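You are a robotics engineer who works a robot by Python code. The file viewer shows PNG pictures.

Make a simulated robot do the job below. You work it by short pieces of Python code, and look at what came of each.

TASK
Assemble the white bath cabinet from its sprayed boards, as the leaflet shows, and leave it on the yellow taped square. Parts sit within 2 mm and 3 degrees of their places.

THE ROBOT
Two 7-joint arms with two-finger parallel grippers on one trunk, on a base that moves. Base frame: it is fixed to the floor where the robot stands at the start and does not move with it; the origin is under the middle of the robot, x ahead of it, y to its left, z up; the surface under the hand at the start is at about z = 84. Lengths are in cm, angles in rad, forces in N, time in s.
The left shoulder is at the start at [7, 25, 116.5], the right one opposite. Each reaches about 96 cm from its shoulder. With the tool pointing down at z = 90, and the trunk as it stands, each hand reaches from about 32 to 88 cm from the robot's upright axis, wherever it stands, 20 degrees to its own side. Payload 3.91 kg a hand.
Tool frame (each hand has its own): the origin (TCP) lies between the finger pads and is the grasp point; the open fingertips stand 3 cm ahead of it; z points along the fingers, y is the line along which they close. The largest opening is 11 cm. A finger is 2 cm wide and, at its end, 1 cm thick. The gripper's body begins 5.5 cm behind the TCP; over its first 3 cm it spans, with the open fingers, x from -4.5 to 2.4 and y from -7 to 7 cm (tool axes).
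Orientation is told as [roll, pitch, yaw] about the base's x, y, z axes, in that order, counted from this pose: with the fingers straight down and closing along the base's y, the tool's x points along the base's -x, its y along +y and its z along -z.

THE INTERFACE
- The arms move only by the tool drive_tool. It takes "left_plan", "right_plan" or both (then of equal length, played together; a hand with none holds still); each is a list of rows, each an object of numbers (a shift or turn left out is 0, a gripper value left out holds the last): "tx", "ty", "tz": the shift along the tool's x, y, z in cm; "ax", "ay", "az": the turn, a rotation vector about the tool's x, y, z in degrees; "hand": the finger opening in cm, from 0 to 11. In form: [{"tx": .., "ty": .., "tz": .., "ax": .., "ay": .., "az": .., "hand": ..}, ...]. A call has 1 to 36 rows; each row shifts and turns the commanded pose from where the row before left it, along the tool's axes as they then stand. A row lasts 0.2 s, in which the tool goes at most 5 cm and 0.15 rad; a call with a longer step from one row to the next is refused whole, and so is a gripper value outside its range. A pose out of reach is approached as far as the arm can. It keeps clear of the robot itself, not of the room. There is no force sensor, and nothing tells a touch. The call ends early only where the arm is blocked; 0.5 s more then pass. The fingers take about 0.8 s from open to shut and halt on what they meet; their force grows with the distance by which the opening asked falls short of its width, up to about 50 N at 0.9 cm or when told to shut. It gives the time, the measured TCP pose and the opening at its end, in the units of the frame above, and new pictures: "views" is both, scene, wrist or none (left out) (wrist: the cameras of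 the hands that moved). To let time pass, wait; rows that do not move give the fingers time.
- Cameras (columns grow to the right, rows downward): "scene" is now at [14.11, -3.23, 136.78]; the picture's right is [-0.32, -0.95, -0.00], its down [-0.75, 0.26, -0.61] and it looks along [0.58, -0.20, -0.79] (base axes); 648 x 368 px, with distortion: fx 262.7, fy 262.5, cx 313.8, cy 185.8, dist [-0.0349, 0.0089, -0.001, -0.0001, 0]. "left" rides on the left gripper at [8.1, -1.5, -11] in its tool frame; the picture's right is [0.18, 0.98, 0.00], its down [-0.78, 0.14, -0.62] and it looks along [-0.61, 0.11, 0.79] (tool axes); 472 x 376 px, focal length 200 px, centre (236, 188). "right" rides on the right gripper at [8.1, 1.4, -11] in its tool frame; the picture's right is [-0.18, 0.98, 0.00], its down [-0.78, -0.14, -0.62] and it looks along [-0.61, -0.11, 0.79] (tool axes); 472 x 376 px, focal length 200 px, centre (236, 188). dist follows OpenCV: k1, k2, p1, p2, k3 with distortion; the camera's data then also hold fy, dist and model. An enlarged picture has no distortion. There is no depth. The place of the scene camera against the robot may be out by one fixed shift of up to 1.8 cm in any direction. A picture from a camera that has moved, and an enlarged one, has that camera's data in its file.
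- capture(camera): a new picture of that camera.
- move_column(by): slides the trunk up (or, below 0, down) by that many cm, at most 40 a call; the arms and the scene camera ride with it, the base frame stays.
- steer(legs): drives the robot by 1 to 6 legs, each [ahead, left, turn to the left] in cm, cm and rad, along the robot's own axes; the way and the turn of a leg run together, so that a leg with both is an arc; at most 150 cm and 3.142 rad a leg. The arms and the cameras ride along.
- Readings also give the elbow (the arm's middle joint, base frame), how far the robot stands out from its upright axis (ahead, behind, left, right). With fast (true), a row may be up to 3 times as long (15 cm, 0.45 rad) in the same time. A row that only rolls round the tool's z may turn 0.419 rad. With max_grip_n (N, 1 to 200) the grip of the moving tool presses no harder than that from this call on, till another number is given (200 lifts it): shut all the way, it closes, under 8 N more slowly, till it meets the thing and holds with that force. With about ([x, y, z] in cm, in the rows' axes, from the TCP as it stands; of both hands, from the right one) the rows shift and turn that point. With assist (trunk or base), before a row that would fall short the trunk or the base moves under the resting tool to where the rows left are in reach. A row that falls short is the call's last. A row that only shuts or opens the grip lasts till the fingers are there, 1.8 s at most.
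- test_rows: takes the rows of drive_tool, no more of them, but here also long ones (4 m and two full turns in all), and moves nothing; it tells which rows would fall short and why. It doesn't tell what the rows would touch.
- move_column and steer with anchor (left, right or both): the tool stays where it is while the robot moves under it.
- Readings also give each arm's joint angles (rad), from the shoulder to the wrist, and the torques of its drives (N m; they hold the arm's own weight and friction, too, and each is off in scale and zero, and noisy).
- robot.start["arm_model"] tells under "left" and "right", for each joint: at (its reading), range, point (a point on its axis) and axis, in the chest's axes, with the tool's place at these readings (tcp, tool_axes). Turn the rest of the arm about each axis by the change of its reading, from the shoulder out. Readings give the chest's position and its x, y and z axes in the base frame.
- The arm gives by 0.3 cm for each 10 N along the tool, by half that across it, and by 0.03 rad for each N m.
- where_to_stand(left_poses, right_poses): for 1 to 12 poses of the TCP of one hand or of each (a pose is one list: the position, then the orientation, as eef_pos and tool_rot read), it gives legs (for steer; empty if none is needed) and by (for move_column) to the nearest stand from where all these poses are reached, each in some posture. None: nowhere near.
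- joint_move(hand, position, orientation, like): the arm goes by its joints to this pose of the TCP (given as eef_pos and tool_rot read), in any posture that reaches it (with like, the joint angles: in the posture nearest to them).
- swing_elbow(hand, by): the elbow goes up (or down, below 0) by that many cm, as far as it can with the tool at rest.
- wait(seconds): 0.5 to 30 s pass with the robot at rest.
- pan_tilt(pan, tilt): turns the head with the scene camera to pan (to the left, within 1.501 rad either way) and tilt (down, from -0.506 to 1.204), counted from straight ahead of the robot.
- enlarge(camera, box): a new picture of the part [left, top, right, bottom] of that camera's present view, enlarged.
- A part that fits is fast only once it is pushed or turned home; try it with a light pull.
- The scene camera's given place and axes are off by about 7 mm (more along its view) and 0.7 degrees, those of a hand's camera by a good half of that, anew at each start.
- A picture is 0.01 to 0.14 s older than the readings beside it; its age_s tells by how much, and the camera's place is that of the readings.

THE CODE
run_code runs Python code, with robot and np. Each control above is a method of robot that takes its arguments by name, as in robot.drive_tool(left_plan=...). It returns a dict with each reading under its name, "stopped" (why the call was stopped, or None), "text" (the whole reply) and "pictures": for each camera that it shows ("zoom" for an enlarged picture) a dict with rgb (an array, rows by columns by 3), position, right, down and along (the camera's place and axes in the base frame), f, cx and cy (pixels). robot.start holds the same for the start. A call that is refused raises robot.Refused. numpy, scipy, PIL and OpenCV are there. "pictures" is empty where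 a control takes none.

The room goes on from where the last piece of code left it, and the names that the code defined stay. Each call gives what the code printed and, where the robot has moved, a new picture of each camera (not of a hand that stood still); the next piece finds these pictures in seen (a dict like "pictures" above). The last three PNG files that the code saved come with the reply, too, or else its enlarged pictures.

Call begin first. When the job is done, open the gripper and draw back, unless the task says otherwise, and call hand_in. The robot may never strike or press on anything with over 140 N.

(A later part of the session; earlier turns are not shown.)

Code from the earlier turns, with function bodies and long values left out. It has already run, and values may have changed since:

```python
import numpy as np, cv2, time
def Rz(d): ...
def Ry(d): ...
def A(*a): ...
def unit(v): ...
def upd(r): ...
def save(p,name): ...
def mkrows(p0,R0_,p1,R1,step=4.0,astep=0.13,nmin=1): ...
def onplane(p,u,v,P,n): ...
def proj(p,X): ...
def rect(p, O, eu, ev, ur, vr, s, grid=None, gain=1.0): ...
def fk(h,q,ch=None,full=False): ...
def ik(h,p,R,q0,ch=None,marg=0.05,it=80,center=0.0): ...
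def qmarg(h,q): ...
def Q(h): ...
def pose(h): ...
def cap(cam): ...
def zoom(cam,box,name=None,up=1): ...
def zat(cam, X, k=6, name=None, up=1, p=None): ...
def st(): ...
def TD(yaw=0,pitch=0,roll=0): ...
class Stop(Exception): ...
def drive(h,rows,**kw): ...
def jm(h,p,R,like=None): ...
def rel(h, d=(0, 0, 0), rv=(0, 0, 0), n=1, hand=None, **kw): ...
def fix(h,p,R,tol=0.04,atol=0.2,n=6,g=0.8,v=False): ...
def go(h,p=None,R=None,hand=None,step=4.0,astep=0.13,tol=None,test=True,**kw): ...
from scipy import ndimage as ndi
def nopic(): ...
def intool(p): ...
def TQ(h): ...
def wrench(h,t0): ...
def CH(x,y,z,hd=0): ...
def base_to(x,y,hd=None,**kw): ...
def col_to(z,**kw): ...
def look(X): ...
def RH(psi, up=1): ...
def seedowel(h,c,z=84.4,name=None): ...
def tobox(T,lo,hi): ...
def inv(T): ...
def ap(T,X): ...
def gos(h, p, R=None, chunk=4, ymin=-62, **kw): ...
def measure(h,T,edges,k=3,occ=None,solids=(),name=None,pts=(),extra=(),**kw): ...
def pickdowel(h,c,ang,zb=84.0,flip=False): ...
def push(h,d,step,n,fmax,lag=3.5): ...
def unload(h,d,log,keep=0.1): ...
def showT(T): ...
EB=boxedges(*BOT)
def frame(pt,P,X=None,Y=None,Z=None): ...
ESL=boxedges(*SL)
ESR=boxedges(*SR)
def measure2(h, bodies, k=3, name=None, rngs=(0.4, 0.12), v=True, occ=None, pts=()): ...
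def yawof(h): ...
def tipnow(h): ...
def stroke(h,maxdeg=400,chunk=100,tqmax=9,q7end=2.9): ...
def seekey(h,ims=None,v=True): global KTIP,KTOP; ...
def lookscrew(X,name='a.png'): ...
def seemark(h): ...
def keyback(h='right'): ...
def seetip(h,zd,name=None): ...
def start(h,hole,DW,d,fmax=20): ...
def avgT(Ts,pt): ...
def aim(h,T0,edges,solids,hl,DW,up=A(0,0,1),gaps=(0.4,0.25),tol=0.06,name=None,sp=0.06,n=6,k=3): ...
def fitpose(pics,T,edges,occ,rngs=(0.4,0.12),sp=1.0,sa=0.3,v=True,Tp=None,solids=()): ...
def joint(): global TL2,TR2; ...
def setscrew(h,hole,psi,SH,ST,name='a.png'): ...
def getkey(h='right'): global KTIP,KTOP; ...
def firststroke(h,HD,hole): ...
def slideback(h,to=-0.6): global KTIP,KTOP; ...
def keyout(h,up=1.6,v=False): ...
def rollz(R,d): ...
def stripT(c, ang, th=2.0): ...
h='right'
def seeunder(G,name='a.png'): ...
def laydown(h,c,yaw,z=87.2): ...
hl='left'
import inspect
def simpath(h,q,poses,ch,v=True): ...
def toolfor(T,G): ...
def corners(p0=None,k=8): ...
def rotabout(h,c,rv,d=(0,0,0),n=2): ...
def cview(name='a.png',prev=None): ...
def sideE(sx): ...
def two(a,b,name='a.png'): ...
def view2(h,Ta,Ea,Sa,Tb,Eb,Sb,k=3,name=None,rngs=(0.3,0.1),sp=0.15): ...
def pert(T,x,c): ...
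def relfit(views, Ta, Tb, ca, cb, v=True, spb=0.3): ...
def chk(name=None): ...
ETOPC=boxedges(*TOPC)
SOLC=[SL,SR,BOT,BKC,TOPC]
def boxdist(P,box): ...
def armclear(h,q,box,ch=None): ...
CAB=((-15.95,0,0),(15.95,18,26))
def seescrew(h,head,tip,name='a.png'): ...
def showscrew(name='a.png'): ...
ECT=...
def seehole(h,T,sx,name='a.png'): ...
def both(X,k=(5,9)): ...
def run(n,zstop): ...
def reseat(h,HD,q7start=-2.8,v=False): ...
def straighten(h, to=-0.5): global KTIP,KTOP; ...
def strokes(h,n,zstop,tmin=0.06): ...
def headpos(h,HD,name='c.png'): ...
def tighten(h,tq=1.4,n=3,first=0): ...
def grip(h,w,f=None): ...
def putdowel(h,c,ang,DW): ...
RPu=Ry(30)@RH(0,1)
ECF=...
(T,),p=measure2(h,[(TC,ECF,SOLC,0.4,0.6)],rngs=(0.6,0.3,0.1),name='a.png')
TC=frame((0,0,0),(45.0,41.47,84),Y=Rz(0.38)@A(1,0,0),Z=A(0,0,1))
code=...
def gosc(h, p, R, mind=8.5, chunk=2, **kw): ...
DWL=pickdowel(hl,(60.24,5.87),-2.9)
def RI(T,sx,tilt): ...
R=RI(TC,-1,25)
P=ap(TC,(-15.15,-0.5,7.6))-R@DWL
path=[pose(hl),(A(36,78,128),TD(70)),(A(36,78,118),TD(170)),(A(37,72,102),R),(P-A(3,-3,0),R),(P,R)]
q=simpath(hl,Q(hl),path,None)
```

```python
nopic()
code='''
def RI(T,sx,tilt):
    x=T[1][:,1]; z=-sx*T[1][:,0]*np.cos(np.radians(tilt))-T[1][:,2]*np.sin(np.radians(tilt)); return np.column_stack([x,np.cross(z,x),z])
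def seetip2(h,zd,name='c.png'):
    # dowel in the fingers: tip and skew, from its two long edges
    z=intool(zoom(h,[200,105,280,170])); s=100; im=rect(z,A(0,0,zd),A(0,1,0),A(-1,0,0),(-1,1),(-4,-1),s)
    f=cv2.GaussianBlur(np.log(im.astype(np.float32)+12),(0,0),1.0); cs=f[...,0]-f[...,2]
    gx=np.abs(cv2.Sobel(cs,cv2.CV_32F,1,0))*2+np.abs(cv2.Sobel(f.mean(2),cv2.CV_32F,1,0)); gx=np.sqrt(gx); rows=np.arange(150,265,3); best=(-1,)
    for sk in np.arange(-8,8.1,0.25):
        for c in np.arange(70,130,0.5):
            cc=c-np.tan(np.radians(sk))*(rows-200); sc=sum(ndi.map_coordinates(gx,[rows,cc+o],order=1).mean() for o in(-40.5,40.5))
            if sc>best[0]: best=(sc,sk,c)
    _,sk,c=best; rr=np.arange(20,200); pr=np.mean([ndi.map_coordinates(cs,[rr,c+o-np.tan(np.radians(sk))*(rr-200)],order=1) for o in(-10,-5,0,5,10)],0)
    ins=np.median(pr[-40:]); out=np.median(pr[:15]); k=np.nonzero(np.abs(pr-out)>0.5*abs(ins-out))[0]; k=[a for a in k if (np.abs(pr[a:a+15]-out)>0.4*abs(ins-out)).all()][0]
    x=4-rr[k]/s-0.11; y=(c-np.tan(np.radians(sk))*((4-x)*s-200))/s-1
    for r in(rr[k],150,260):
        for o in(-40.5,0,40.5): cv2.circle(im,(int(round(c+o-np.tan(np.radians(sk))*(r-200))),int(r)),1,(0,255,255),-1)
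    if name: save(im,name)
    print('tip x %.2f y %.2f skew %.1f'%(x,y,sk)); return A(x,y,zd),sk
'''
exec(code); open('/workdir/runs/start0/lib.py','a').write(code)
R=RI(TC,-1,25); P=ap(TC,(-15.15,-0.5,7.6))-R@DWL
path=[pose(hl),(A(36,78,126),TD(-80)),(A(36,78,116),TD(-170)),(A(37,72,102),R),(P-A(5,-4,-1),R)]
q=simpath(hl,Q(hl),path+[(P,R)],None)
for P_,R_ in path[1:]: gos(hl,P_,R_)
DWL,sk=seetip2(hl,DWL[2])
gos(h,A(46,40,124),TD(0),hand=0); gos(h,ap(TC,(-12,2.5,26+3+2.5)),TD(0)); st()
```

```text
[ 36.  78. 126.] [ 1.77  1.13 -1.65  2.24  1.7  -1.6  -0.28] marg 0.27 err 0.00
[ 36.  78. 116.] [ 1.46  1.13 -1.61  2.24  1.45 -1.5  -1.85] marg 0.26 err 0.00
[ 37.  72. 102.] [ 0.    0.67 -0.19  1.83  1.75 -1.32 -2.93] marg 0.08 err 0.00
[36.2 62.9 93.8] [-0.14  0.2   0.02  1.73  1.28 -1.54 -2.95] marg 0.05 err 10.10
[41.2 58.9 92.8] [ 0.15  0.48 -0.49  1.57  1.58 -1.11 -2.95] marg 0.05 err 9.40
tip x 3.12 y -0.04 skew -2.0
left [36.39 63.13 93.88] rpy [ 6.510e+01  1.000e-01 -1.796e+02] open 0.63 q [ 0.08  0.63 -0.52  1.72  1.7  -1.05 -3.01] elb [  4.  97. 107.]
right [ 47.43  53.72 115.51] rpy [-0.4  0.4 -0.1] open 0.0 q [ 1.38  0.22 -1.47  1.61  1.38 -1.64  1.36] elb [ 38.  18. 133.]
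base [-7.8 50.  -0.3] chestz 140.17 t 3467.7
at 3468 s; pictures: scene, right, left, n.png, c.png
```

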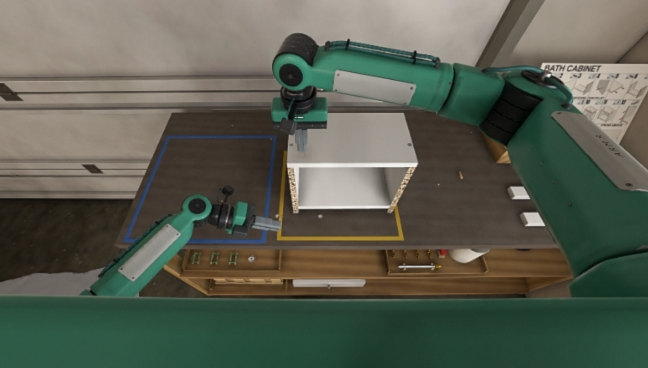

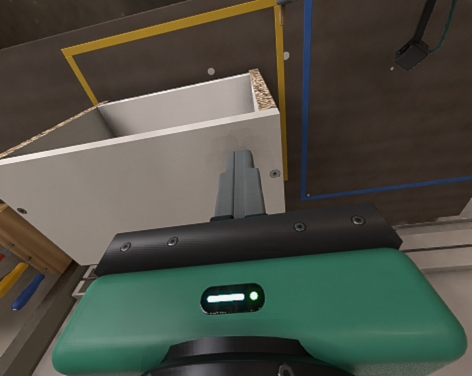

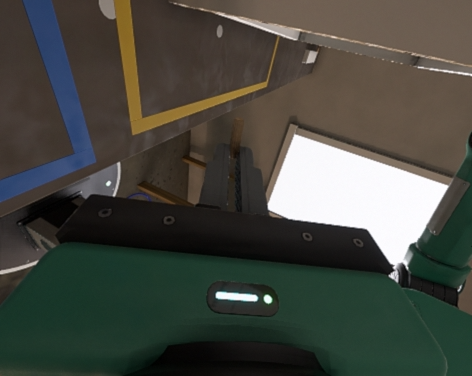

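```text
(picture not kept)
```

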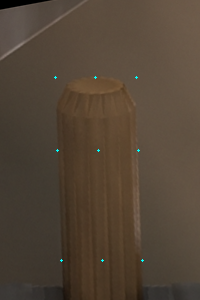

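```python
nopic()
for tilt in(25,35):
    R=RI(TC,-1,tilt)
    for nm,X in(('lo',(-15.15,0.8,7.6)),('hi',(-15.15,0.8,17)),('blo',(-14.5,22,7.6)),('bhi',(-14.5,22,17))):
        P=ap(TC,X)-R@DWL
        for g in(Q(hl),[0.08,0.63,-0.52,1.72,-1.44,1.05,0.13]):
            q,e=ik(hl,P,R,g,center=0.1); print(tilt,nm,q.round(2),round(e,2),end=' | ')
        print()
```

```text
25 lo [ 0.17  0.46 -0.51  1.54  1.6  -1.13 -2.95] 5.37 | 25 lo [ 0.28  0.52 -0.66  1.53 -1.43  1.03  0.14] 0.0 | 
25 hi [ 0.28  0.55 -0.55  1.75  1.62 -1.12 -2.75] 0.0 | 25 hi [ 0.33  0.61 -0.64  1.75 -1.46  1.04  0.38] 0.0 | 
25 blo [ 0.56  0.46 -0.81  0.84  1.89 -1.09 -2.95] 34.48 | 25 blo [ 0.83  0.17 -0.69  0.52 -1.31  1.27 -0.24] 0.0 | 
25 bhi [ 0.69  0.33 -0.6   0.94  1.73 -1.28 -2.95] 12.79 | 25 bhi [ 0.81  0.3  -0.7   0.9  -1.33  1.25  0.07] 0.0 | 
35 lo [ 0.33  0.56 -0.73  1.61  1.51 -1.02 -2.79] 0.0 | 35 lo [ 0.35  0.57 -0.76  1.61 -1.62  1.    0.36] 0.0 | 
35 hi [ 0.41  0.63 -0.72  1.81  1.5  -1.08 -2.56] 0.0 | 35 hi [ 0.42  0.64 -0.74  1.81 -1.63  1.06  0.58] 0.0 | 
35 blo [ 0.68  0.32 -0.68  0.83  1.56 -1.19 -2.95] 16.35 | 35 blo [ 0.83  0.22 -0.77  0.69 -1.45  1.2  -0.04] 0.0 | 
35 bhi [ 0.82  0.3  -0.69  0.99  1.59 -1.27 -2.92] 0.0 | 35 bhi [ 0.85  0.33 -0.79  0.99 -1.46  1.23  0.22] 0.0 |
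at 3468 s; pictures: n.png
```

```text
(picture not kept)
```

```python
nopic()
R=RI(TC,-1,30)
gos(hl,A(34,76,104),R); gos(hl,A(34,80,114),R); q=Q(hl); print(q.round(2))
q1=q.copy(); q1[5]=-0.35; P1,R1=fk(hl,q1); print(P1.round(1),boxdist(P1,tobox(TC,*CAB)))
q2=q1.copy(); q2[4]-=np.pi; q2[5]=0.35; q2[6]+=np.pi; print(q2.round(2),fk(hl,q2)[0].round(1))
```

```text
[-0.09  1.13 -0.09  2.04  2.08 -1.19 -2.86]
[ 47.4  83.6 120.8] [28.29289873]
[-0.09  1.13 -0.09  2.04 -1.06  0.35  0.28] [ 47.3  83.6 120.8]
at 3471 s; pictures: scene, left, n.png
```

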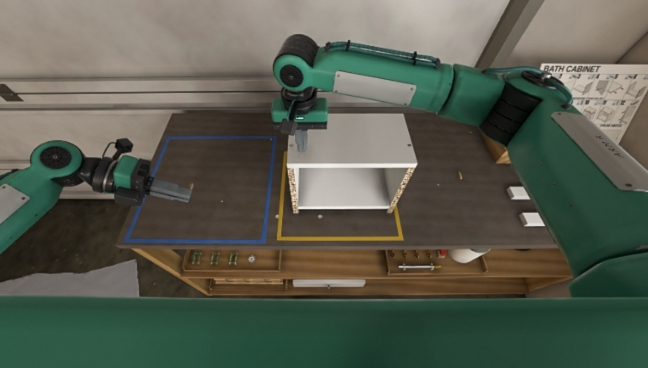

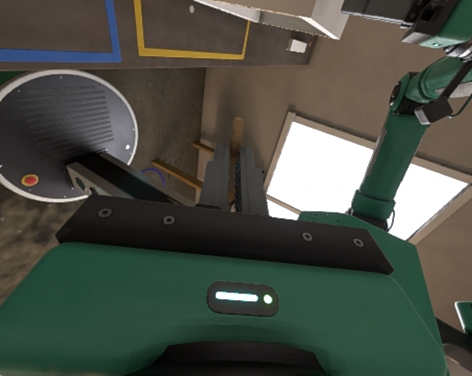

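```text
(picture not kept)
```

```python
nopic()
code='''
def flip(h,box=None):
    q=Q(h); s=np.sign(q[5]); q1=q.copy(); q1[5]=0.35*s; P1,R1=fk(h,q1)
    if box is not None and boxdist(P1,box)[0]<20: raise Stop('flip too near')
    jm(h,P1,R1,q1); q=Q(h); P1,R1=pose(h); q2=q.copy(); q2[4]-=np.pi*np.sign(q[4]); q2[5]=-q[5]; q2[6]-=np.pi*np.sign(q[6]); jm(h,P1,R1,q2); print('flipped',Q(h).round(2))
'''
exec(code); open('/workdir/runs/start0/lib.py','a').write(code)
flip(hl,tobox(TC,*CAB)); gos(hl,A(36,78,110),R); print(Q(hl).round(2))
R=RI(TC,-1,28)@Rz(2.0); P=ap(TC,(-15.15,-0.8,7.6))-R@DWL
gos(hl,P-A(5,-4,-1),R); DWL,sk=seetip2(hl,DWL[2]); R=RI(TC,-1,28)@Rz(-sk); P=ap(TC,(-15.15,-0.8,7.6))-R@DWL
Pp=ap(TC,(-12,2.5,29)); go(h,Pp+A(0,0,0.4),TD(0),step=1); logp=push(h,(0,0,-1),0.3,10,42)
go(hl,P-A(2,0,0),R,step=2); go(hl,P,R,step=1,tol=0.08); st()
z=zat(h,ap(TC,(-15.15,0,7.6)),7,'a.png',up=1.5)
```

```text
flipped [-0.13  1.08 -0.01  2.05 -1.12  0.4   0.32]
[ 0.07  1.13 -0.34  1.97 -1.07  1.1   0.22]
tip x 3.14 y -0.01 skew -1.2
push 0.14/1 0.14/7 0.14/15 0.14/19 0.14/25 0.15/32 0.15/38 0.15/45
left [40.87 58.94 92.77] rpy [ 62.1   1.1 179.8] open 0.63 q [ 0.27  0.57 -0.71  1.59 -1.46  0.98  0.17] elb [ 10.  96. 108.]
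right [ 47.56  53.08 113.06] rpy [-0.1 -0.3  0. ] open 0.0 q [ 1.34  0.23 -1.49  1.59  1.34 -1.6   1.34] elb [ 37.  17. 131.]
base [-7.8 50.  -0.3] chestz 140.44 t 3492.6
at 3493 s; pictures: scene, right, left, n.png, c.png, a.png
```

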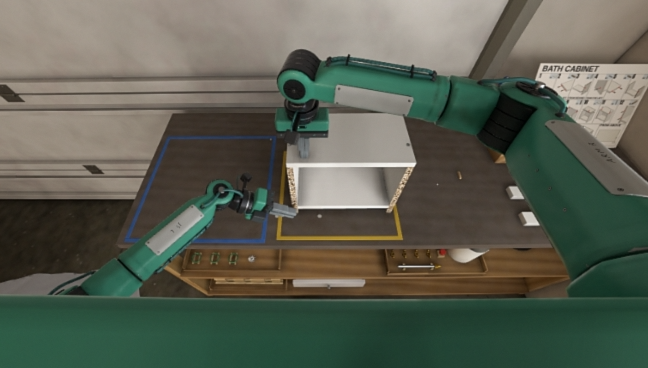

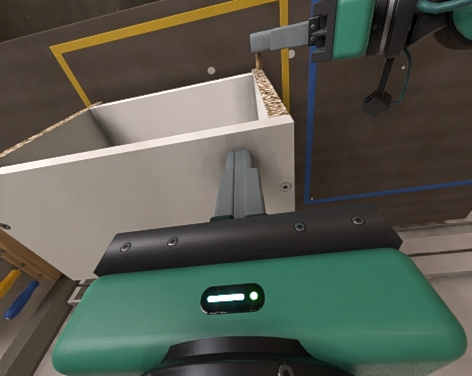

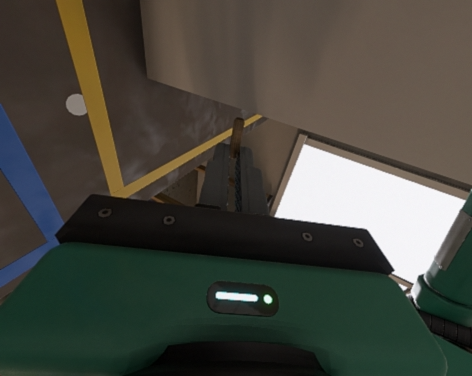

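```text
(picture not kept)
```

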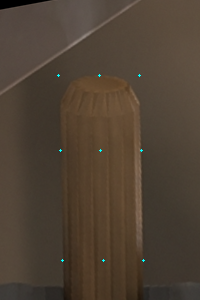

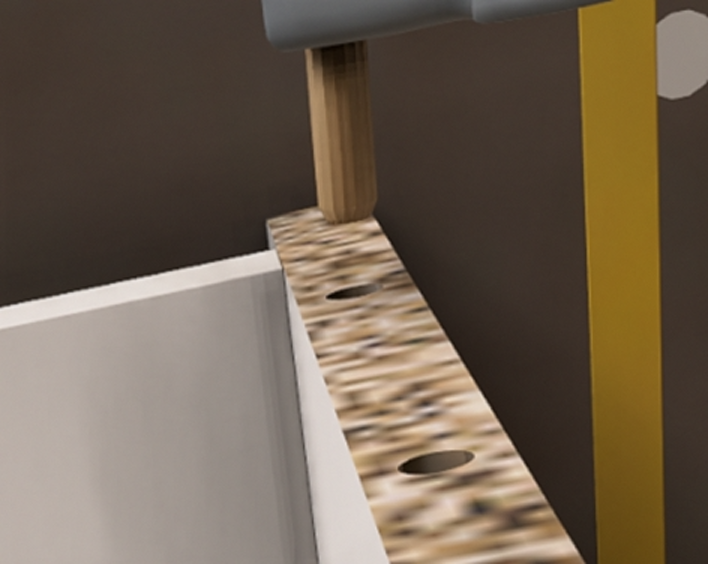

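```python
nopic()
code='''
def topcheck(ho,T,hl_,gap,ims=None):
    # watching hand above: sideways offset of the dowel's line from the hole (cabinet X, on the level of the hole)
    X=ap(T,hl_); z=zat(ho,X-T[1][:,1]*1.0,7); s=100; im=rect(z,X,T[1][:,0],T[1][:,1],(-1.5,1.5),(-3,1),s)
    f=cv2.GaussianBlur(np.log(im.astype(np.float32)+12),(0,0),1.0); cs=f[...,0]-f[...,2]; gx=np.sqrt(np.abs(cv2.Sobel(cs,cv2.CV_32F,1,0))*2+np.abs(cv2.Sobel(f.mean(2),cv2.CV_32F,1,0)))
    r1=300-gap*100-35; rows=np.arange(r1-130,r1,3); best=(-1,)
    for sk in np.arange(-4,4.1,0.5):
        for c in np.arange(90,210,0.5):
            cc=c+np.tan(np.radians(sk))*(rows-r1); sc=sum(ndi.map_coordinates(gx,[rows,cc+o],order=1).mean() for o in(-40.5,40.5))
            if sc>best[0]: best=(sc,sk,c)
    _,sk,c=best; cd=c+np.tan(np.radians(sk))*35
    # the hole, on the front face
    s2=80; fr=rect(z,X,T[1][:,0],T[1][:,2],(-1.2,1.2),(-1.6,1.6),s2); g=cv2.GaussianBlur(np.log(fr.astype(np.float32).mean(2)+15),(0,0),1.5); bh=(1e9,); yy,xx=np.mgrid[:g.shape[0],:g.shape[1]]
    for cy in range(int(0.7*s2),int(2.5*s2),4):
        for cx in range(int(0.85*s2),int(1.55*s2),1):
            rr=np.hypot(xx[cy-45:cy+45,cx-45:cx+45]-cx,yy[cy-45:cy+45,cx-45:cx+45]-cy); G=g[cy-45:cy+45,cx-45:cx+45]; v=G[rr<29].mean()-G[(rr>33)&(rr<43)].mean()
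            if v<bh[0]: bh=(v,cx,cy)
    Xh=X+T[1][:,0]*(bh[1]/s2-1.2)+T[1][:,2]*(bh[2]/s2-1.6); u=proj(z,Xh); Ph=onplane(z,u[0],u[1],X,T[1][:,2]); xh=(Ph-X)@T[1][:,0]; yh=(Ph-X)@T[1][:,1]
    v=unit(X-z['position']); kz=(v@T[1][:,0])/(v@T[1][:,2])
    if ims is not None:
        for r in(r1-130,r1):
            for o in(-40.5,0,40.5): cv2.circle(im,(int(round(c+o+np.tan(np.radians(sk))*(r-r1))),int(r)),1,(0,255,255),-1)
        cv2.drawMarker(im,(int(round((xh+1.5)*s)),int(round((yh+3)*s))),(255,0,0),cv2.MARKER_CROSS,10,1); ims.append(im)
    return xh-(cd/s-1.5),kz,sk,bh[0]
def aimside(h,ho,T0,sx,zh,DW,gaps=(0.5,0.3),tol=0.05,n=7,name='a.png'):
    o='+X' if sx>0 else '-X'; E=[e for e in(ESR if sx>0 else ESL) if e[4] in(o+'-Y',o+'-Z')]+[e for e in ETOPC if e[4] in(o+'+Z',o+'-Y')]; hl_=A(sx*15.15,0,zh); ims=[]
    for i in range(n):
        T,p,ob=measure(h,T0,E,solids=SOLC,sp=0.08,sa=0.15,rngs=(0.3,0.1),v=(i==0)); gap=gaps[min(i,len(gaps)-1)]
        d=T[1].T@(ap(T,hl_)-ap(p['tool'],DW)); ty=T[1].T@p['tool'][1][:,1]
        ex,kz,sk,sc=topcheck(ho,T0,hl_,max(0.2,d[1]),ims)
        dX,dZ=np.linalg.solve([[1,-kz],[ty[0],ty[2]]],[ex,ty[0]*d[0]+ty[2]*d[2]])
        print('aim own',d.round(2),'top %.2f sk %.1f %.2f -> dX %.2f dZ %.2f'%(ex,sk,sc,dX,dZ))
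        if i>=len(gaps)-1 and np.hypot(dX,dZ)<tol and abs(d[1]-gap)<0.15: break
        if np.hypot(dX,dZ)>0.7: save(np.hstack(ims[-4:]),name); raise Stop('aim far off')
        if i<n-1: rel(h,T[1]@A(dX,d[1]-gap,dZ)*(1 if i<2 else 0.7))
    save(np.hstack(ims[-4:]),name); return T
'''
exec(code); open('/workdir/runs/start0/lib.py','a').write(code)
T=aimside(hl,h,TC,-1,7.6,DWL)
```

```text
fit shift [-0.02 -0.01  0.02] turn [-0.04 -0.2  -0.02] -X-Z:15/0.001 -X-Y:78/0.001
aim own [0.01 0.93 0.05] top 0.06 sk 2.0 -0.83 -> dX 0.06 dZ 0.03
aim own [0.03 0.52 0.05] top 0.10 sk 1.5 -0.80 -> dX 0.10 dZ 0.02
aim own [-0.12  0.25  0.03] top -0.10 sk 2.5 -0.98 -> dX -0.10 dZ 0.02
aim own [-0.12  0.27  0.04] top -0.10 sk 2.0 -1.00 -> dX -0.10 dZ 0.03
aim own [ 0.07  0.31 -0.07] top 0.07 sk 1.5 -0.79 -> dX 0.06 dZ -0.07
aim own [ 0.07  0.31 -0.07] top 0.07 sk 1.5 -0.79 -> dX 0.06 dZ -0.06
aim own [-0.05  0.23 -0.01] top -0.10 sk 2.0 -1.05 -> dX -0.10 dZ 0.01
at 3495 s; pictures: scene, left, n.png, a.png
```

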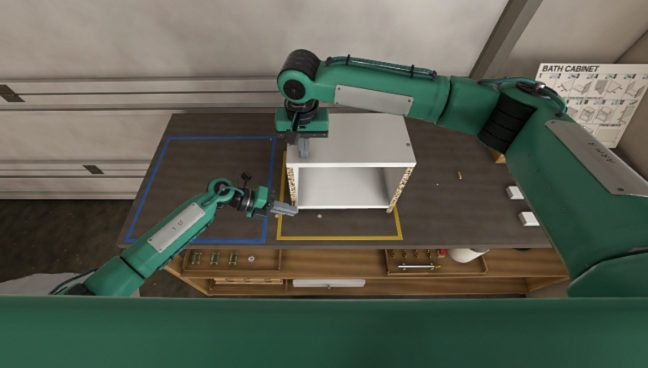

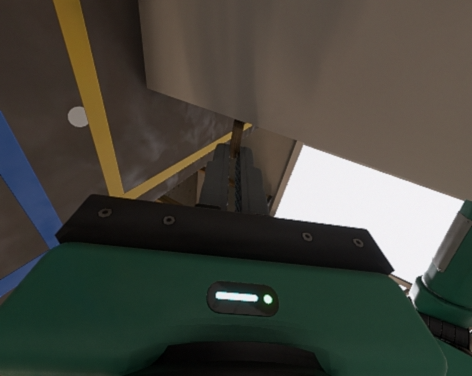

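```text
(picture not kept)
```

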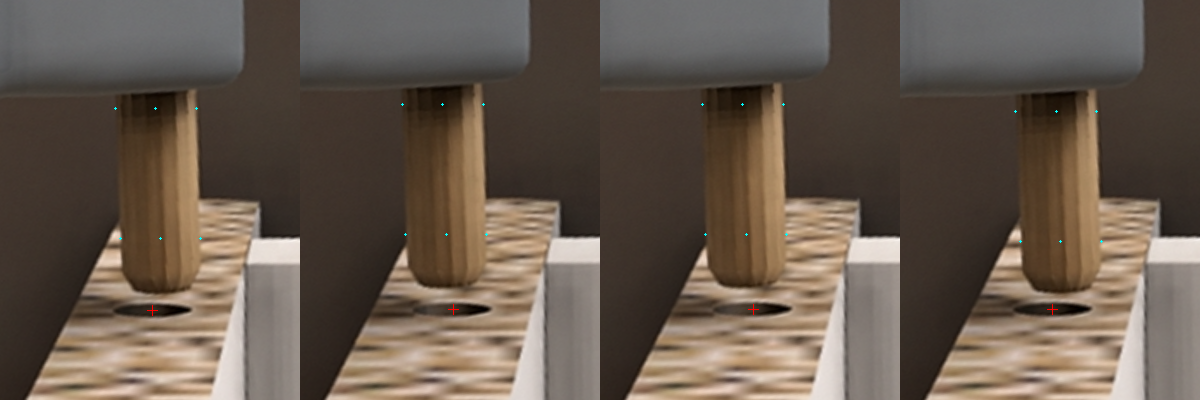

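```python
nopic()
rel(hl,TC[1]@A(-0.05,-0.15,0))
T=aimside(hl,h,TC,-1,7.6,DWL,gaps=(0.25,),tol=0.065,n=5,name='b.png')
dep=start(hl,ap(T,(-15.15,0,7.6)),DWL,TC[1][:,1],fmax=14)
z=zat(h,ap(TC,(-15.15,0,7.6)),7,'a.png')
```

```text
fit shift [ 0.03 -0.01  0.  ] turn [-0.03 -0.22 -0.02] -X-Z:18/0.002 -X-Y:78/0.001
aim own [-0.06  0.45  0.05] top -0.02 sk 1.5 -0.91 -> dX -0.02 dZ 0.03
aim own [0.02 0.27 0.  ] top 0.02 sk 2.0 -0.87 -> dX 0.02 dZ -0.00
push 0.36/1 0.52/1 0.61/6 0.74/8 0.87/11 1.04/15
depth 0.68
at 3500 s; pictures: scene, left, n.png, b.png, a.png
```

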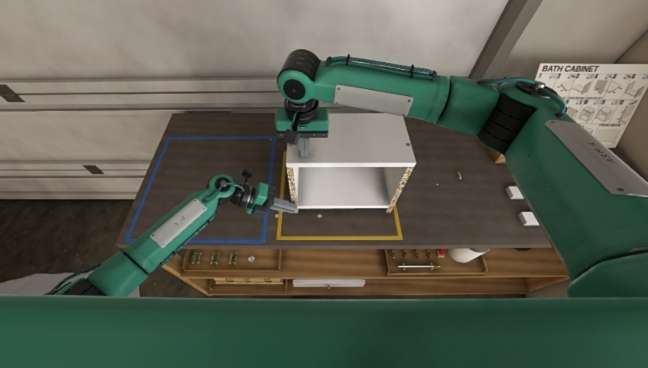

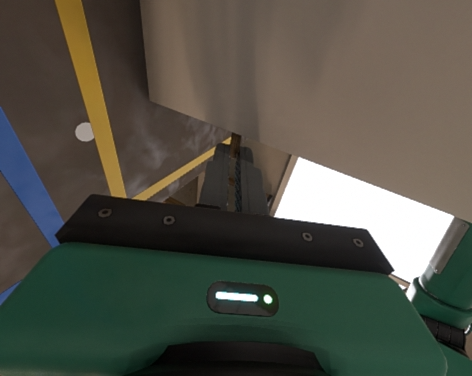

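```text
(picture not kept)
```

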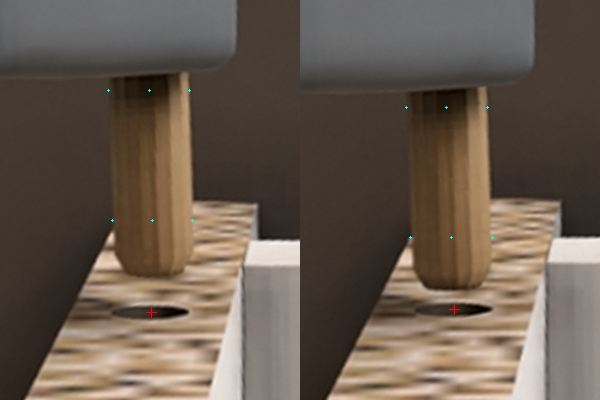

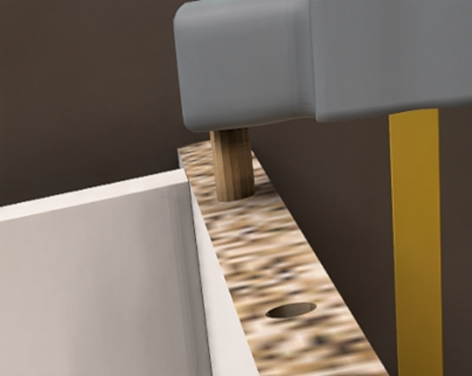

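```python
nopic()
drive(hl,[dict(hand=1.0),dict(),dict(hand=2.4),dict(),dict()]); rel(hl,-pose(hl)[1][:,2]*4+A(-0.5,0,0),n=3)
z=zat(h,ap(TC,(-15.15,-1,7.6)),7,'a.png')
unload(h,(0,0,-1),logp,0); rel(h,(0,0,5),n=2); gos(h,A(42,20,128),TD(10))
gos(hl,A(36,76,108),RI(TC,-1,35))
path=[pose(hl),(A(38,78,122),TD(175)),(A(40,78,130),TD(90)),(A(42,80,132),TD(10))]; simpath(hl,Q(hl),path,None)
for P_,R_ in path[1:]: gos(hl,P_,R_)
col_to(145); base_to(-1,10,-10); look(A(55,10,84))
gos(hl,A(61,1,122),TD(-3)); upd(robot.swing_elbow(hand='left',by=8)); st()
gosc(hl,A(61.5,-1.7,95),TD(-3)); print(armclear(hl,Q(hl),tobox(TC,*CAB)))
```

```text
[ 38.  78. 122.] [ 1.54  1.1  -1.51  2.19 -1.56  1.61  1.  ] marg 0.33 err 0.00
[ 40.  78. 130.] [ 1.9   1.06 -1.71  2.1  -1.36  1.62 -0.53] marg 0.33 err 0.00
[ 42.  80. 132.] [ 1.93  1.06 -1.71  2.01 -1.34  1.66 -2.01] marg 0.35 err 0.00
left [ 61.17   0.58 122.06] rpy [ 0.   0.1 -3.1] open 2.42 q [ 1.64  0.29 -1.76  1.46 -1.49  1.4  -1.87] elb [ 50.  36. 148.]
right [ 43.03 -28.69 132.54] rpy [0.3 0.2 0.1] open 0.0 q [ 1.44  1.06 -1.23  2.05  1.62 -1.8   0.82] elb [ 16. -53. 143.]
base [-1.3  9.6 -9.7] chestz 145.43 t 3535.2
(np.float64(21.9), np.float64(17.4), array([ 48.,  29., 132.]))
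at 3539 s; pictures: scene, right, left, n.png, a.png
```

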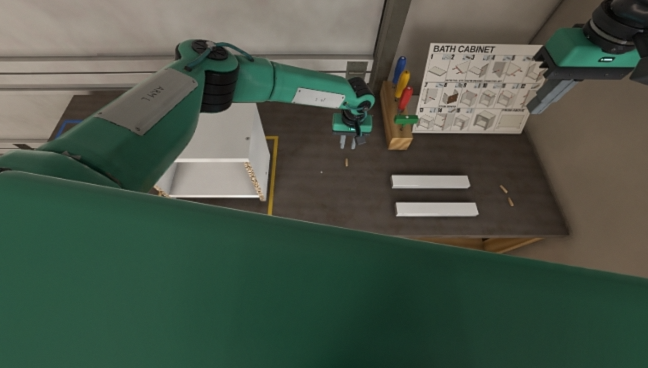

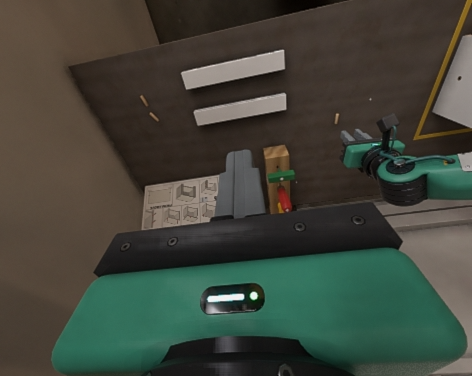

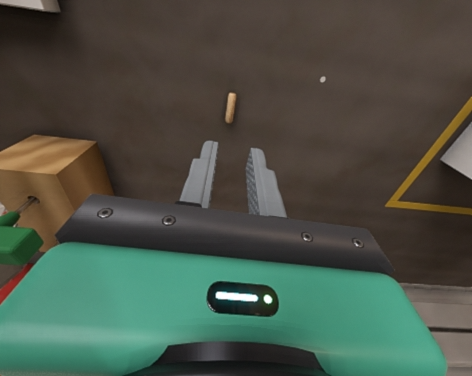

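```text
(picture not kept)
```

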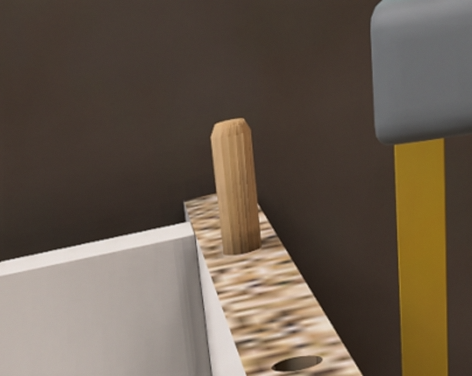

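```python
nopic()
code='''
def pickdowel(h,c,ang,zb=84.0,off=1.33):
    R=TD(ang); gos(h,A(c[0],c[1],zb+7)-1.6*R[:,0],R,hand=2.4)
    c,ang,L,a=seedowel(h,c,zb+0.4); R=TD(ang); print('dowel',c.round(2),round(ang,1),round(L,2))
    T=A(c[0],c[1],zb+3.07)-off*R[:,0]
    go(h,T+A(0,0,0.6),R,step=2); fix(h,T,R,tol=0.07,atol=0.5); rel(h,(0,0,-0.17))
    w=grip(h,0); pg,Rg=cap(h)['tool']; print('grip',w,'z',pg[2].round(2))
    if not 0.45<w<0.85: raise Stop('no dowel')
    go(h,T+A(0,0,6),R,step=2)
    return seetip2(h,max(2.6,0.5*(pg[2]-zb-0.4)+0.5*2.62))[0]
'''
exec(code); open('/workdir/runs/start0/lib.py','a').write(code)
DWL=pickdowel(hl,(59.94,-1.72),-2.4)
gosc(hl,A(60,2,122),TD(-3)); gos(hl,A(52,22,134),TD(0))
base_to(-6,50,0); col_to(140); look(A(48,50,100))
gos(h,A(46,40,124),TD(0),hand=0); gos(h,ap(TC,(-11,2.5,26+3+4)),TD(0))
(T,),p=measure2(h,[(TC,ECT+[e for e in ESL if e[4]=='+X-Y'],SOLC,0.2,0.3)],rngs=(0.4,0.1)); showT(T); TC=frame((-15.15,0,20),ap(T,(-15.15,0,20))*A(1,1,0)+A(0,0,104),Y=unit(T[1][:,1]*A(1,1,0)),Z=A(0,0,1)); showT(TC)
R=RI(TC,-1,25); P=ap(TC,(-15.15,-0.8,16.96))-R@DWL
for P_,R_ in[(A(38,78,128),TD(90)),(A(38,78,120),TD(175)),(A(37,72,108),R),(P-A(5,-4,-1),R)]: gos(hl,P_,R_)
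DWL,sk=seetip2(hl,DWL[2]); R=RI(TC,-1,25)@Rz(-sk); P=ap(TC,(-15.15,-0.8,16.96))-R@DWL
Pp=ap(TC,(-12,2.5,29)); go(h,Pp+A(0,0,0.4),TD(0),step=1.5); logp=push(h,(0,0,-1),0.3,10,42)
go(hl,P-A(2,0,0),R,step=2); go(hl,P,R,step=1,tol=0.08); st()
T=aimside(hl,h,TC,-1,16.96,DWL,tol=0.065)
```

```text
dowel [59.93 -1.8 ] -2.3 3.19
grip 0.61 z 86.85
tip x 2.81 y 0.02 skew 0.0
fit shift [-0.03  0.05  0.06] turn [-0.23  0.14 -0.19] -Y+Z:120/0.007 -X+Z:41/0.003 +X+Z:37/0.004 -Y-Z:123/0.008 -X-Y:93/0.006 +X-Y:97/0.007 +X-Y:91/0.008
o [44.91 41.44 84.07] X [ 0.003 -1.     0.004] Y [ 1.     0.003 -0.002] Z [0.002 0.004 1.   ]
o [44.96 41.52 84.  ] X [ 0.003 -1.     0.   ] Y [ 1.     0.003 -0.   ] Z [0. 0. 1.]
tip x 2.77 y 0.03 skew 0.0
push 0.06/0 0.28/2 0.28/7 0.28/15 0.28/22 0.29/29 0.29/35 0.29/42 0.29/48
left [ 41.32  58.93 101.96] rpy [ 6.5e+01  1.0e-01 -1.8e+02] open 0.61 q [ 1.08  0.9  -1.78  1.84 -0.55  0.41 -0.15] elb [ 25. 105. 128.]
right [ 47.39  53.62 113.03] rpy [ 0.2 -0.3  0.1] open 0.0 q [ 1.32  0.23 -1.48  1.66  1.32 -1.62  1.4 ] elb [ 39.  17. 131.]
base [-5.9 50.1 -0.7] chestz 140.28 t 3590.7
fit shift [ 0.05 -0.08  0.01] turn [-0.06 -0.14 -0.  ] -X-Z:12/0.001 -X-Y:97/0.001 -X+Z:20/0.002 -X-Y:6/0.000
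aim own [-0.01  0.91  0.04] top 0.00 sk 0.0 -0.87 -> dX 0.00 dZ 0.03
aim own [0.02 0.55 0.01] top 0.04 sk 0.0 -0.83 -> dX 0.04 dZ -0.00
aim own [-0.11  0.3  -0.02] top -0.13 sk 0.5 -0.97 -> dX -0.13 dZ -0.01
aim own [-0.01  0.27 -0.05] top -0.03 sk 0.5 -0.86 -> dX -0.03 dZ -0.04
at 3592 s; pictures: scene, right, left, n.png, c.png, a.png
```

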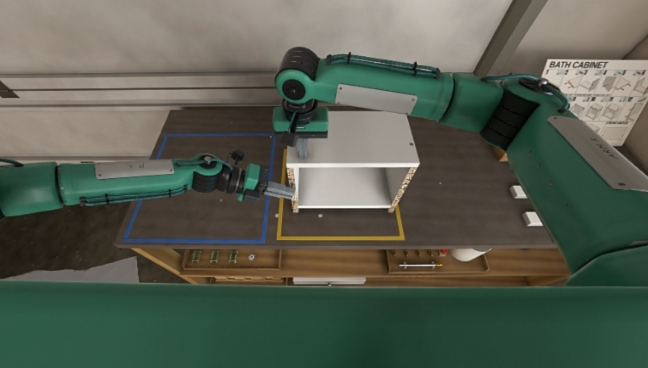

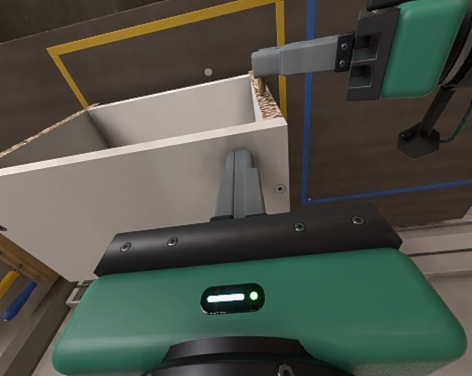

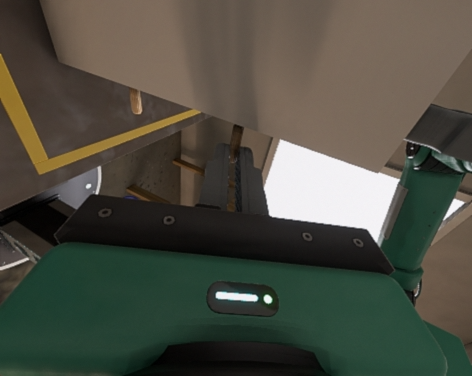

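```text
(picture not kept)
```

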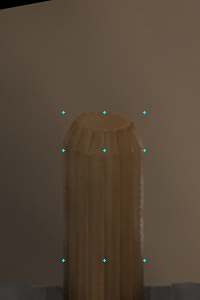

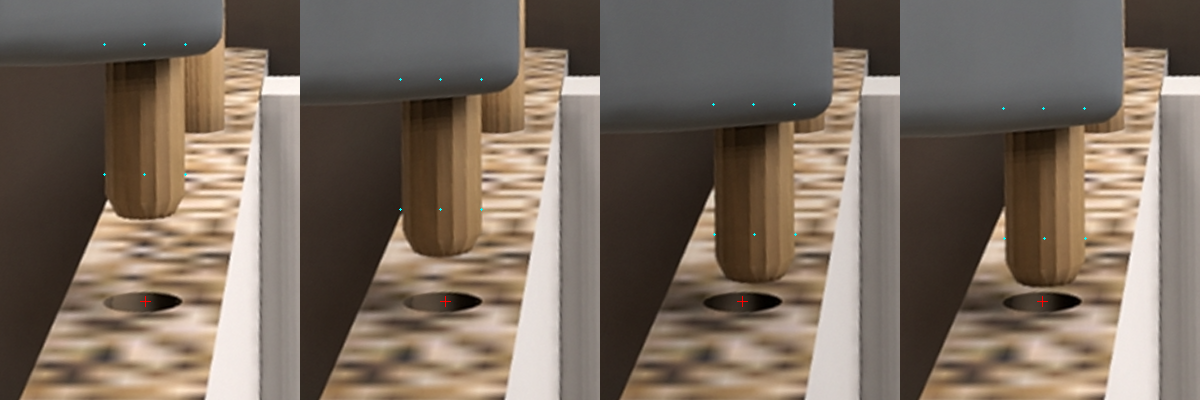

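```python
nopic()
dep=start(hl,ap(T,(-15.15,0,16.96)),DWL,TC[1][:,1],fmax=14)
if dep<0.45: raise Stop('not in')
drive(hl,[dict(hand=1.0),dict(),dict(hand=2.4),dict(),dict()]); rel(hl,-pose(hl)[1][:,2]*7+A(-0.5,0,0),n=3)
z=zat(h,ap(TC,(-15.15,-1,13)),6,'a.png')
unload(h,(0,0,-1),logp,0); rel(h,(0,0,5),n=2)
code='''
def backpose(T,sx,zh,gap=0.6,out=0.0,tilt=25):
    R=RI(T,sx,tilt); return ap(T,(sx*15.15,18+gap,zh))-R@A(-1,0,1.8+out),R
def backstop(h,T,sx,zh):
    go(h,*backpose(T,sx,zh,0.8),step=2); fix(h,*backpose(T,sx,zh,0.4),tol=0.12,atol=0.6,n=2)
    log=push(h,-T[1][:,1],0.15,8,2.5,lag=0.25); print('backstop at Y %.2f'%ap(inv(T),ap(pose(h),(-1,0,1.8)))[1])
def squeeze(h,hb,T,fmax=62,step=0.25,n=26,travel=9):
    # h pushes along the cabinet's Y, hb stands against it
    Y=T[1][:,1]; t0=TQ(h); tb=TQ(hb); p0=pose(h)[0]; b0=pose(hb)[0]; cb=0; log=[]; F=0
    for i in range(1,n+1):
        db=np.clip((pose(hb)[0]-b0)@Y*0.8+(0.6*step if F>6 else 0),0,0.5); cb+=db
        rows={}
        for hh,d in((h,Y*step),(hb,-Y*db)): t=pose(hh)[1].T@d; rows[hh+'_plan']=[dict(tx=float(t[0]),ty=float(t[1]),tz=float(t[2]))]
        r=upd(robot.drive_tool(**rows))
        if r['stopped']: print('STOPPED',r['stopped']); raise Stop(r['stopped'])
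        F=wrench(h,t0)@Y; m=(pose(h)[0]-p0)@Y; mb=(pose(hb)[0]-b0)@Y; log.append((m,mb,F,wrench(hb,tb)@Y))
        if F>fmax or m-mb>travel or abs(mb)>0.8: break
    print('squeeze',' '.join('%.2f/%.2f/%.0f/%.0f'%l for l in log))
    la=max(0,i*step-m); lb=max(0,cb+mb); k=4; rows={}
    for hh,d in((h,-Y*la/k),(hb,Y*lb/k)): t=pose(hh)[1].T@d; rows[hh+'_plan']=[dict(tx=float(t[0]),ty=float(t[1]),tz=float(t[2]))]*k
    upd(robot.drive_tool(**rows)); return log
'''
exec(code); open('/workdir/runs/start0/lib.py','a').write(code)
grip(hl,0); gos(hl,*backpose(TC,-1,16.96,1.5,7)); gos(hl,*backpose(TC,-1,16.96,1.5,0),step=2); st()
RS_=Rz(0.2)@Ry(5)@RH(0,1)
path=[pose(h),(A(38,36,124),TD(60)),(A(32,30,116),TD(140,25)),(A(32,42,106),TD(178,60)),(A(34,56.7,101.3),RS_),(A(41,56.7,101.2),RS_),(A(41,56.7,91.8),RS_)]; simpath(h,Q(h),path,None)
```

```text
push 0.10/-1 0.41/2 0.55/3 0.52/5 0.88/8 1.05/11 0.99/14
depth 0.73
left [ 65.63  58.39 101.77] rpy [  64.9    0.2 -179.5] open 0.01 q [ 1.16  0.48 -1.65  0.98 -0.41  0.91 -0.21] elb [ 35.  92. 126.]
right [ 47.2   53.49 118.37] rpy [-0.1 -0.1  0.1] open 0.0 q [ 1.4   0.23 -1.43  1.7   1.41 -1.7   1.44] elb [ 40.  18. 133.]
base [-5.9 50.1 -0.7] chestz 139.88 t 3607.0
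[ 38.  36. 124.] [ 1.77  0.74 -1.7   2.21  1.69 -1.49  0.4 ] marg 0.31 err 0.00
[ 32.  30. 116.] [ 1.27  0.76 -1.53  2.46  1.02 -1.96 -0.82] marg 0.05 err 2.63
[ 32.  42. 106.] [ 1.52  0.01 -2.51  2.36  0.31 -1.96 -0.45] marg 0.05 err 3.13
[ 34.   56.7 101.3] [ 1.4  -0.35 -2.52  1.84  0.29 -1.96 -0.53] marg 0.05 err 7.54
[ 41.   56.7 101.2] [ 1.36 -0.27 -2.52  1.74  0.15 -1.96 -0.6 ] marg 0.05 err 4.66
[41.  56.7 91.8] [ 0.46  0.15 -1.63  1.47 -1.04 -1.48 -1.33] marg 0.05 err 0.85
at 3607 s; pictures: scene, right, left, n.png, a.png
```

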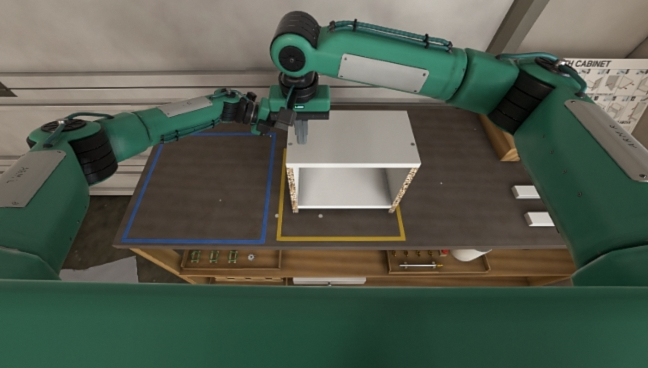

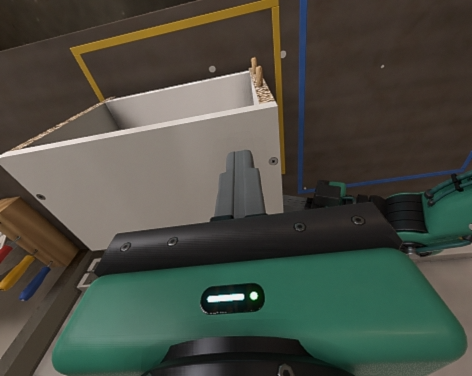

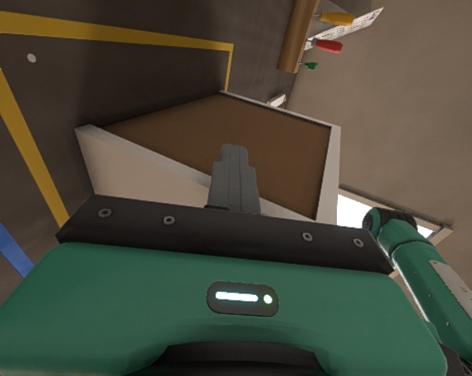

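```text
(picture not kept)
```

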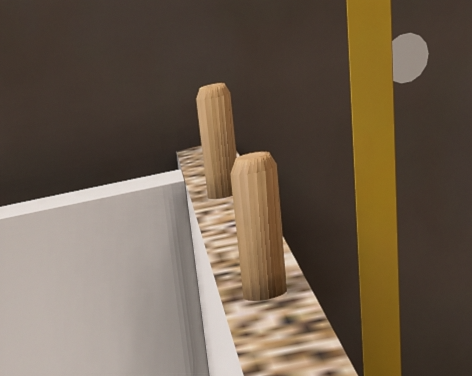

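```python
nopic()
gR=[0.43,0.6,-1.4,2.0,-0.7,-1.3,-1.5]; gL=[1.0,0.48,-1.3,0.98,-0.8,0.91,-0.1]; res=[]
for bx in(-12,-8,-4):
  for by in(58,64,70):
    for hd in(0,-12):
      for cz in(128,136):
        ch=CH(bx,by,cz,hd); m=[]
        for P in(A(36,56.7,101.2),A(41.5,56.7,91.8),A(33,56.7,98)):
            q,e=ik(h,P,RS_,gR,ch,center=0.2,it=40); m.append(qmarg(h,q)-e)
        for zh in(7.6,17):
            q,e=ik(hl,*backpose(TC,-1,zh,1.5),gL,ch,center=0.2,it=40); m.append(qmarg(hl,q)-e)
        res.append((round(min(m),2),bx,by,hd,cz,np.round(m,2).tolist()))
for r in sorted(res)[::-1][:6]: print(r)
```

```text
(np.float64(0.59), -8, 58, -12, 136, [0.59, 0.59, 0.63, 0.84, 1.03])
(np.float64(0.54), -12, 58, -12, 136, [0.62, 0.55, 0.64, 0.54, 0.87])
(np.float64(0.53), -4, 58, -12, 136, [0.53, 0.62, 0.57, 0.99, 1.1])
(np.float64(0.5), -8, 64, -12, 136, [0.5, 0.72, 0.54, 0.79, 0.92])
(np.float64(0.5), -12, 58, -12, 128, [0.5, 0.58, 0.51, 0.84, 1.01])
(np.float64(0.46), -12, 64, -12, 136, [0.58, 0.69, 0.6, 0.46, 0.82])
at 3607 s; pictures: n.png
```

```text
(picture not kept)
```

```python
nopic()
gos(hl,*backpose(TC,-1,16.96,2.5,9)); gos(h,A(40,36,124),TD(30))
base_to(-8,59,-12,anchor='both'); col_to(136,anchor='both'); look(A(50,54,98)); st()
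path=[pose(h),(A(36,24,120),TD(90)),(A(34,26,112),TD(150,25)),(A(34,42,104),TD(178,65)),(A(35,56.7,101.3),RS_)]; simpath(h,Q(h),path,None)
for P_,R_ in path[1:]: gos(h,P_,R_)
ELF=[e for e in ESL if e[4] in('-X-Y','+X-Y')]+[e for e in ETOPC if e[4] in('-Y+Z','-Y-Z','-X-Y')]+[e for e in EB if e[4] in('-Y+Z','-Y-Z')]
(T,),p=measure2(h,[(TC,ELF,SOLC,0.15,0.2)],rngs=(0.3,0.1),name='a.png'); showT(T); st()
```

```text
left [ 66.15  66.68 105.46] rpy [6.470e+01 1.000e-01 1.798e+02] open 0.01 q [ 1.26  0.81 -1.66  1.22 -0.38  0.85 -0.11] elb [ 37. 104. 127.]
right [ 40.08  36.17 124.  ] rpy [ 0.1  0.1 30.1] open 0.0 q [ 1.52  0.63 -1.31  1.96  1.62 -1.8   0.6 ] elb [ 22.   5. 135.]
base [ -7.7  59.4 -12.3] chestz 135.86 t 3617.8
[ 36.  24. 120.] [ 1.73  0.98 -1.67  2.06  1.66 -1.55 -0.7 ] marg 0.39 err 0.00
[ 34.  26. 112.] [ 1.5   0.98 -1.72  2.34  0.96 -1.51 -1.41] marg 0.17 err 0.00
[ 34.  42. 104.] [ 0.63  0.67 -1.5   2.33 -0.44 -1.47 -1.74] marg 0.08 err 0.00
[ 35.   56.7 101.3] [ 0.24  0.27 -1.34  1.97 -1.11 -1.21 -1.8 ] marg 0.26 err 0.00
fit shift [ 0.46  0.06 -0.08] turn [ 0.02  0.57 -0.07] -X-Y:38/0.002 -Y-Z:57/0.002 -X-Y:6/0.001 -Y-Z:10/0.010 -Y+Z:15/0.010
o [45.23 41.59 83.91] X [ 0.002 -1.    -0.   ] Y [ 1.     0.002 -0.01 ] Z [ 0.01 -0.    1.  ]
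left [ 66.21  66.55 105.41] rpy [6.470e+01 1.000e-01 1.798e+02] open 0.01 q [ 1.26  0.8  -1.65  1.22 -0.39  0.85 -0.1 ] elb [ 37. 103. 127.]
right [ 35.4   56.48 101.44] rpy [ -1.8  85.2 178.3] open 0.0 q [ 0.9   0.2  -2.    1.97 -0.72 -1.77 -1.38] elb [ 22.  21. 111.]
base [ -7.7  59.4 -12.3] chestz 136.11 t 3628.9
at 3629 s; pictures: scene, right, left, n.png, a.png
```

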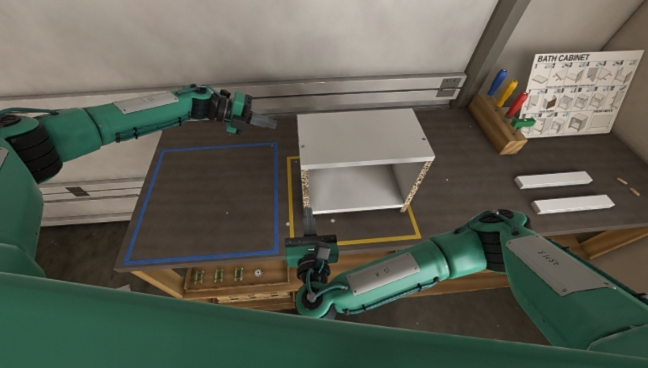

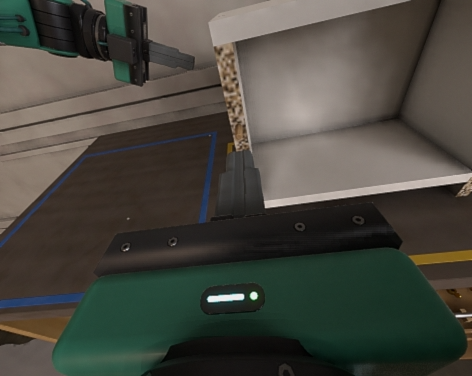

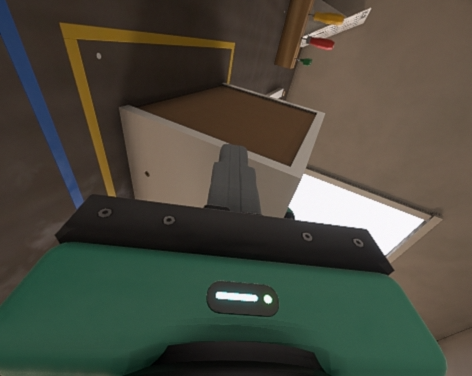

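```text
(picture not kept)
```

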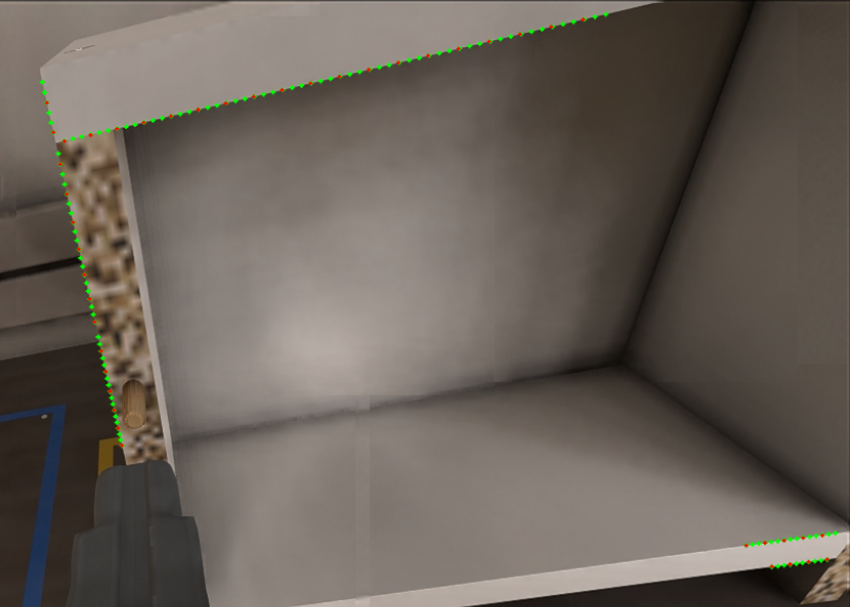

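```python
nopic()
gos(hl,*backpose(TC,-1,16.96,1.5,0),step=2); backstop(hl,TC,-1,16.96)
def tippose(T,X): return ap(T,X)-RS_@A(0,0,3),RS_
go(h,*tippose(TC,(-15.15,-3.6,16.96)),step=1.5); fix(h,*tippose(TC,(-15.15,-2.8,16.96)),tol=0.1,atol=0.5)
z1=zat('scene',ap(TC,(-15.15,-1,17)),8); print(ap(inv(TC),ap(pose(h),(0,0,3))))
log=squeeze(h,hl,TC,fmax=62,travel=2.3); print(ap(inv(TC),ap(pose(h),(0,0,3))))
rel(h,(-3,0,0),n=2); z2=zat('scene',ap(TC,(-15.15,-1,17)),8); two(z1['rgb'][:,100:550],z2['rgb'][:,100:550])
```

```text
push 0.25/1 0.20/1 0.21/3
backstop at Y 18.23
[-15.20397131  -2.7224983   16.96301356]
squeeze 0.37/0.00/1/1 0.46/0.00/2/1 0.50/-0.01/7/-1 0.50/0.00/14/-8 0.51/-0.02/19/-13 0.73/-0.02/23/-17 0.82/-0.04/25/-17 0.82/-0.08/31/-18 1.10/-0.04/33/-25 1.21/-0.03/37/-26 1.33/-0.11/40/-29 1.48/-0.10/45/-31 1.65/-0.10/51/-34 1.78/-0.09/54/-37 1.89/-0.07/59/-42 2.02/0.11/63/-46
[-15.33816003  -0.77862351  16.86194942]
at 3648 s; pictures: scene, right, left, n.png, a.png
```

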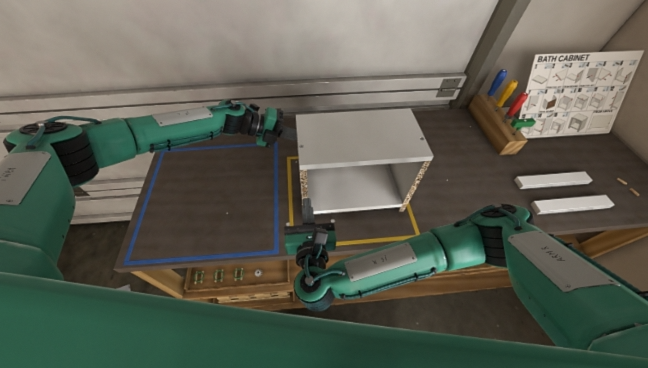

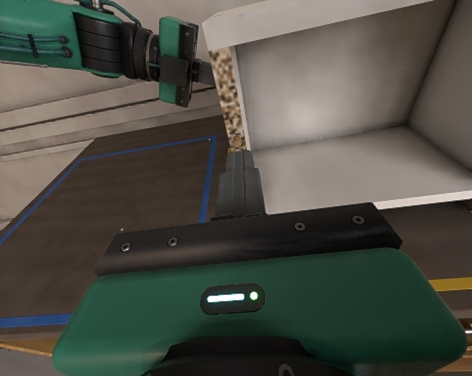

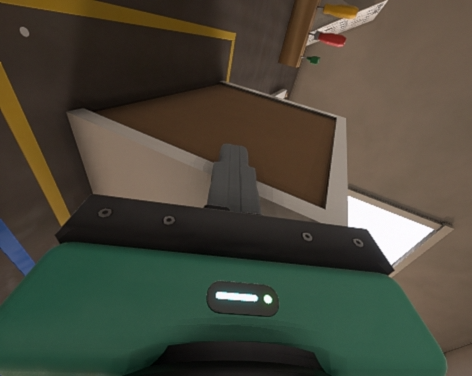

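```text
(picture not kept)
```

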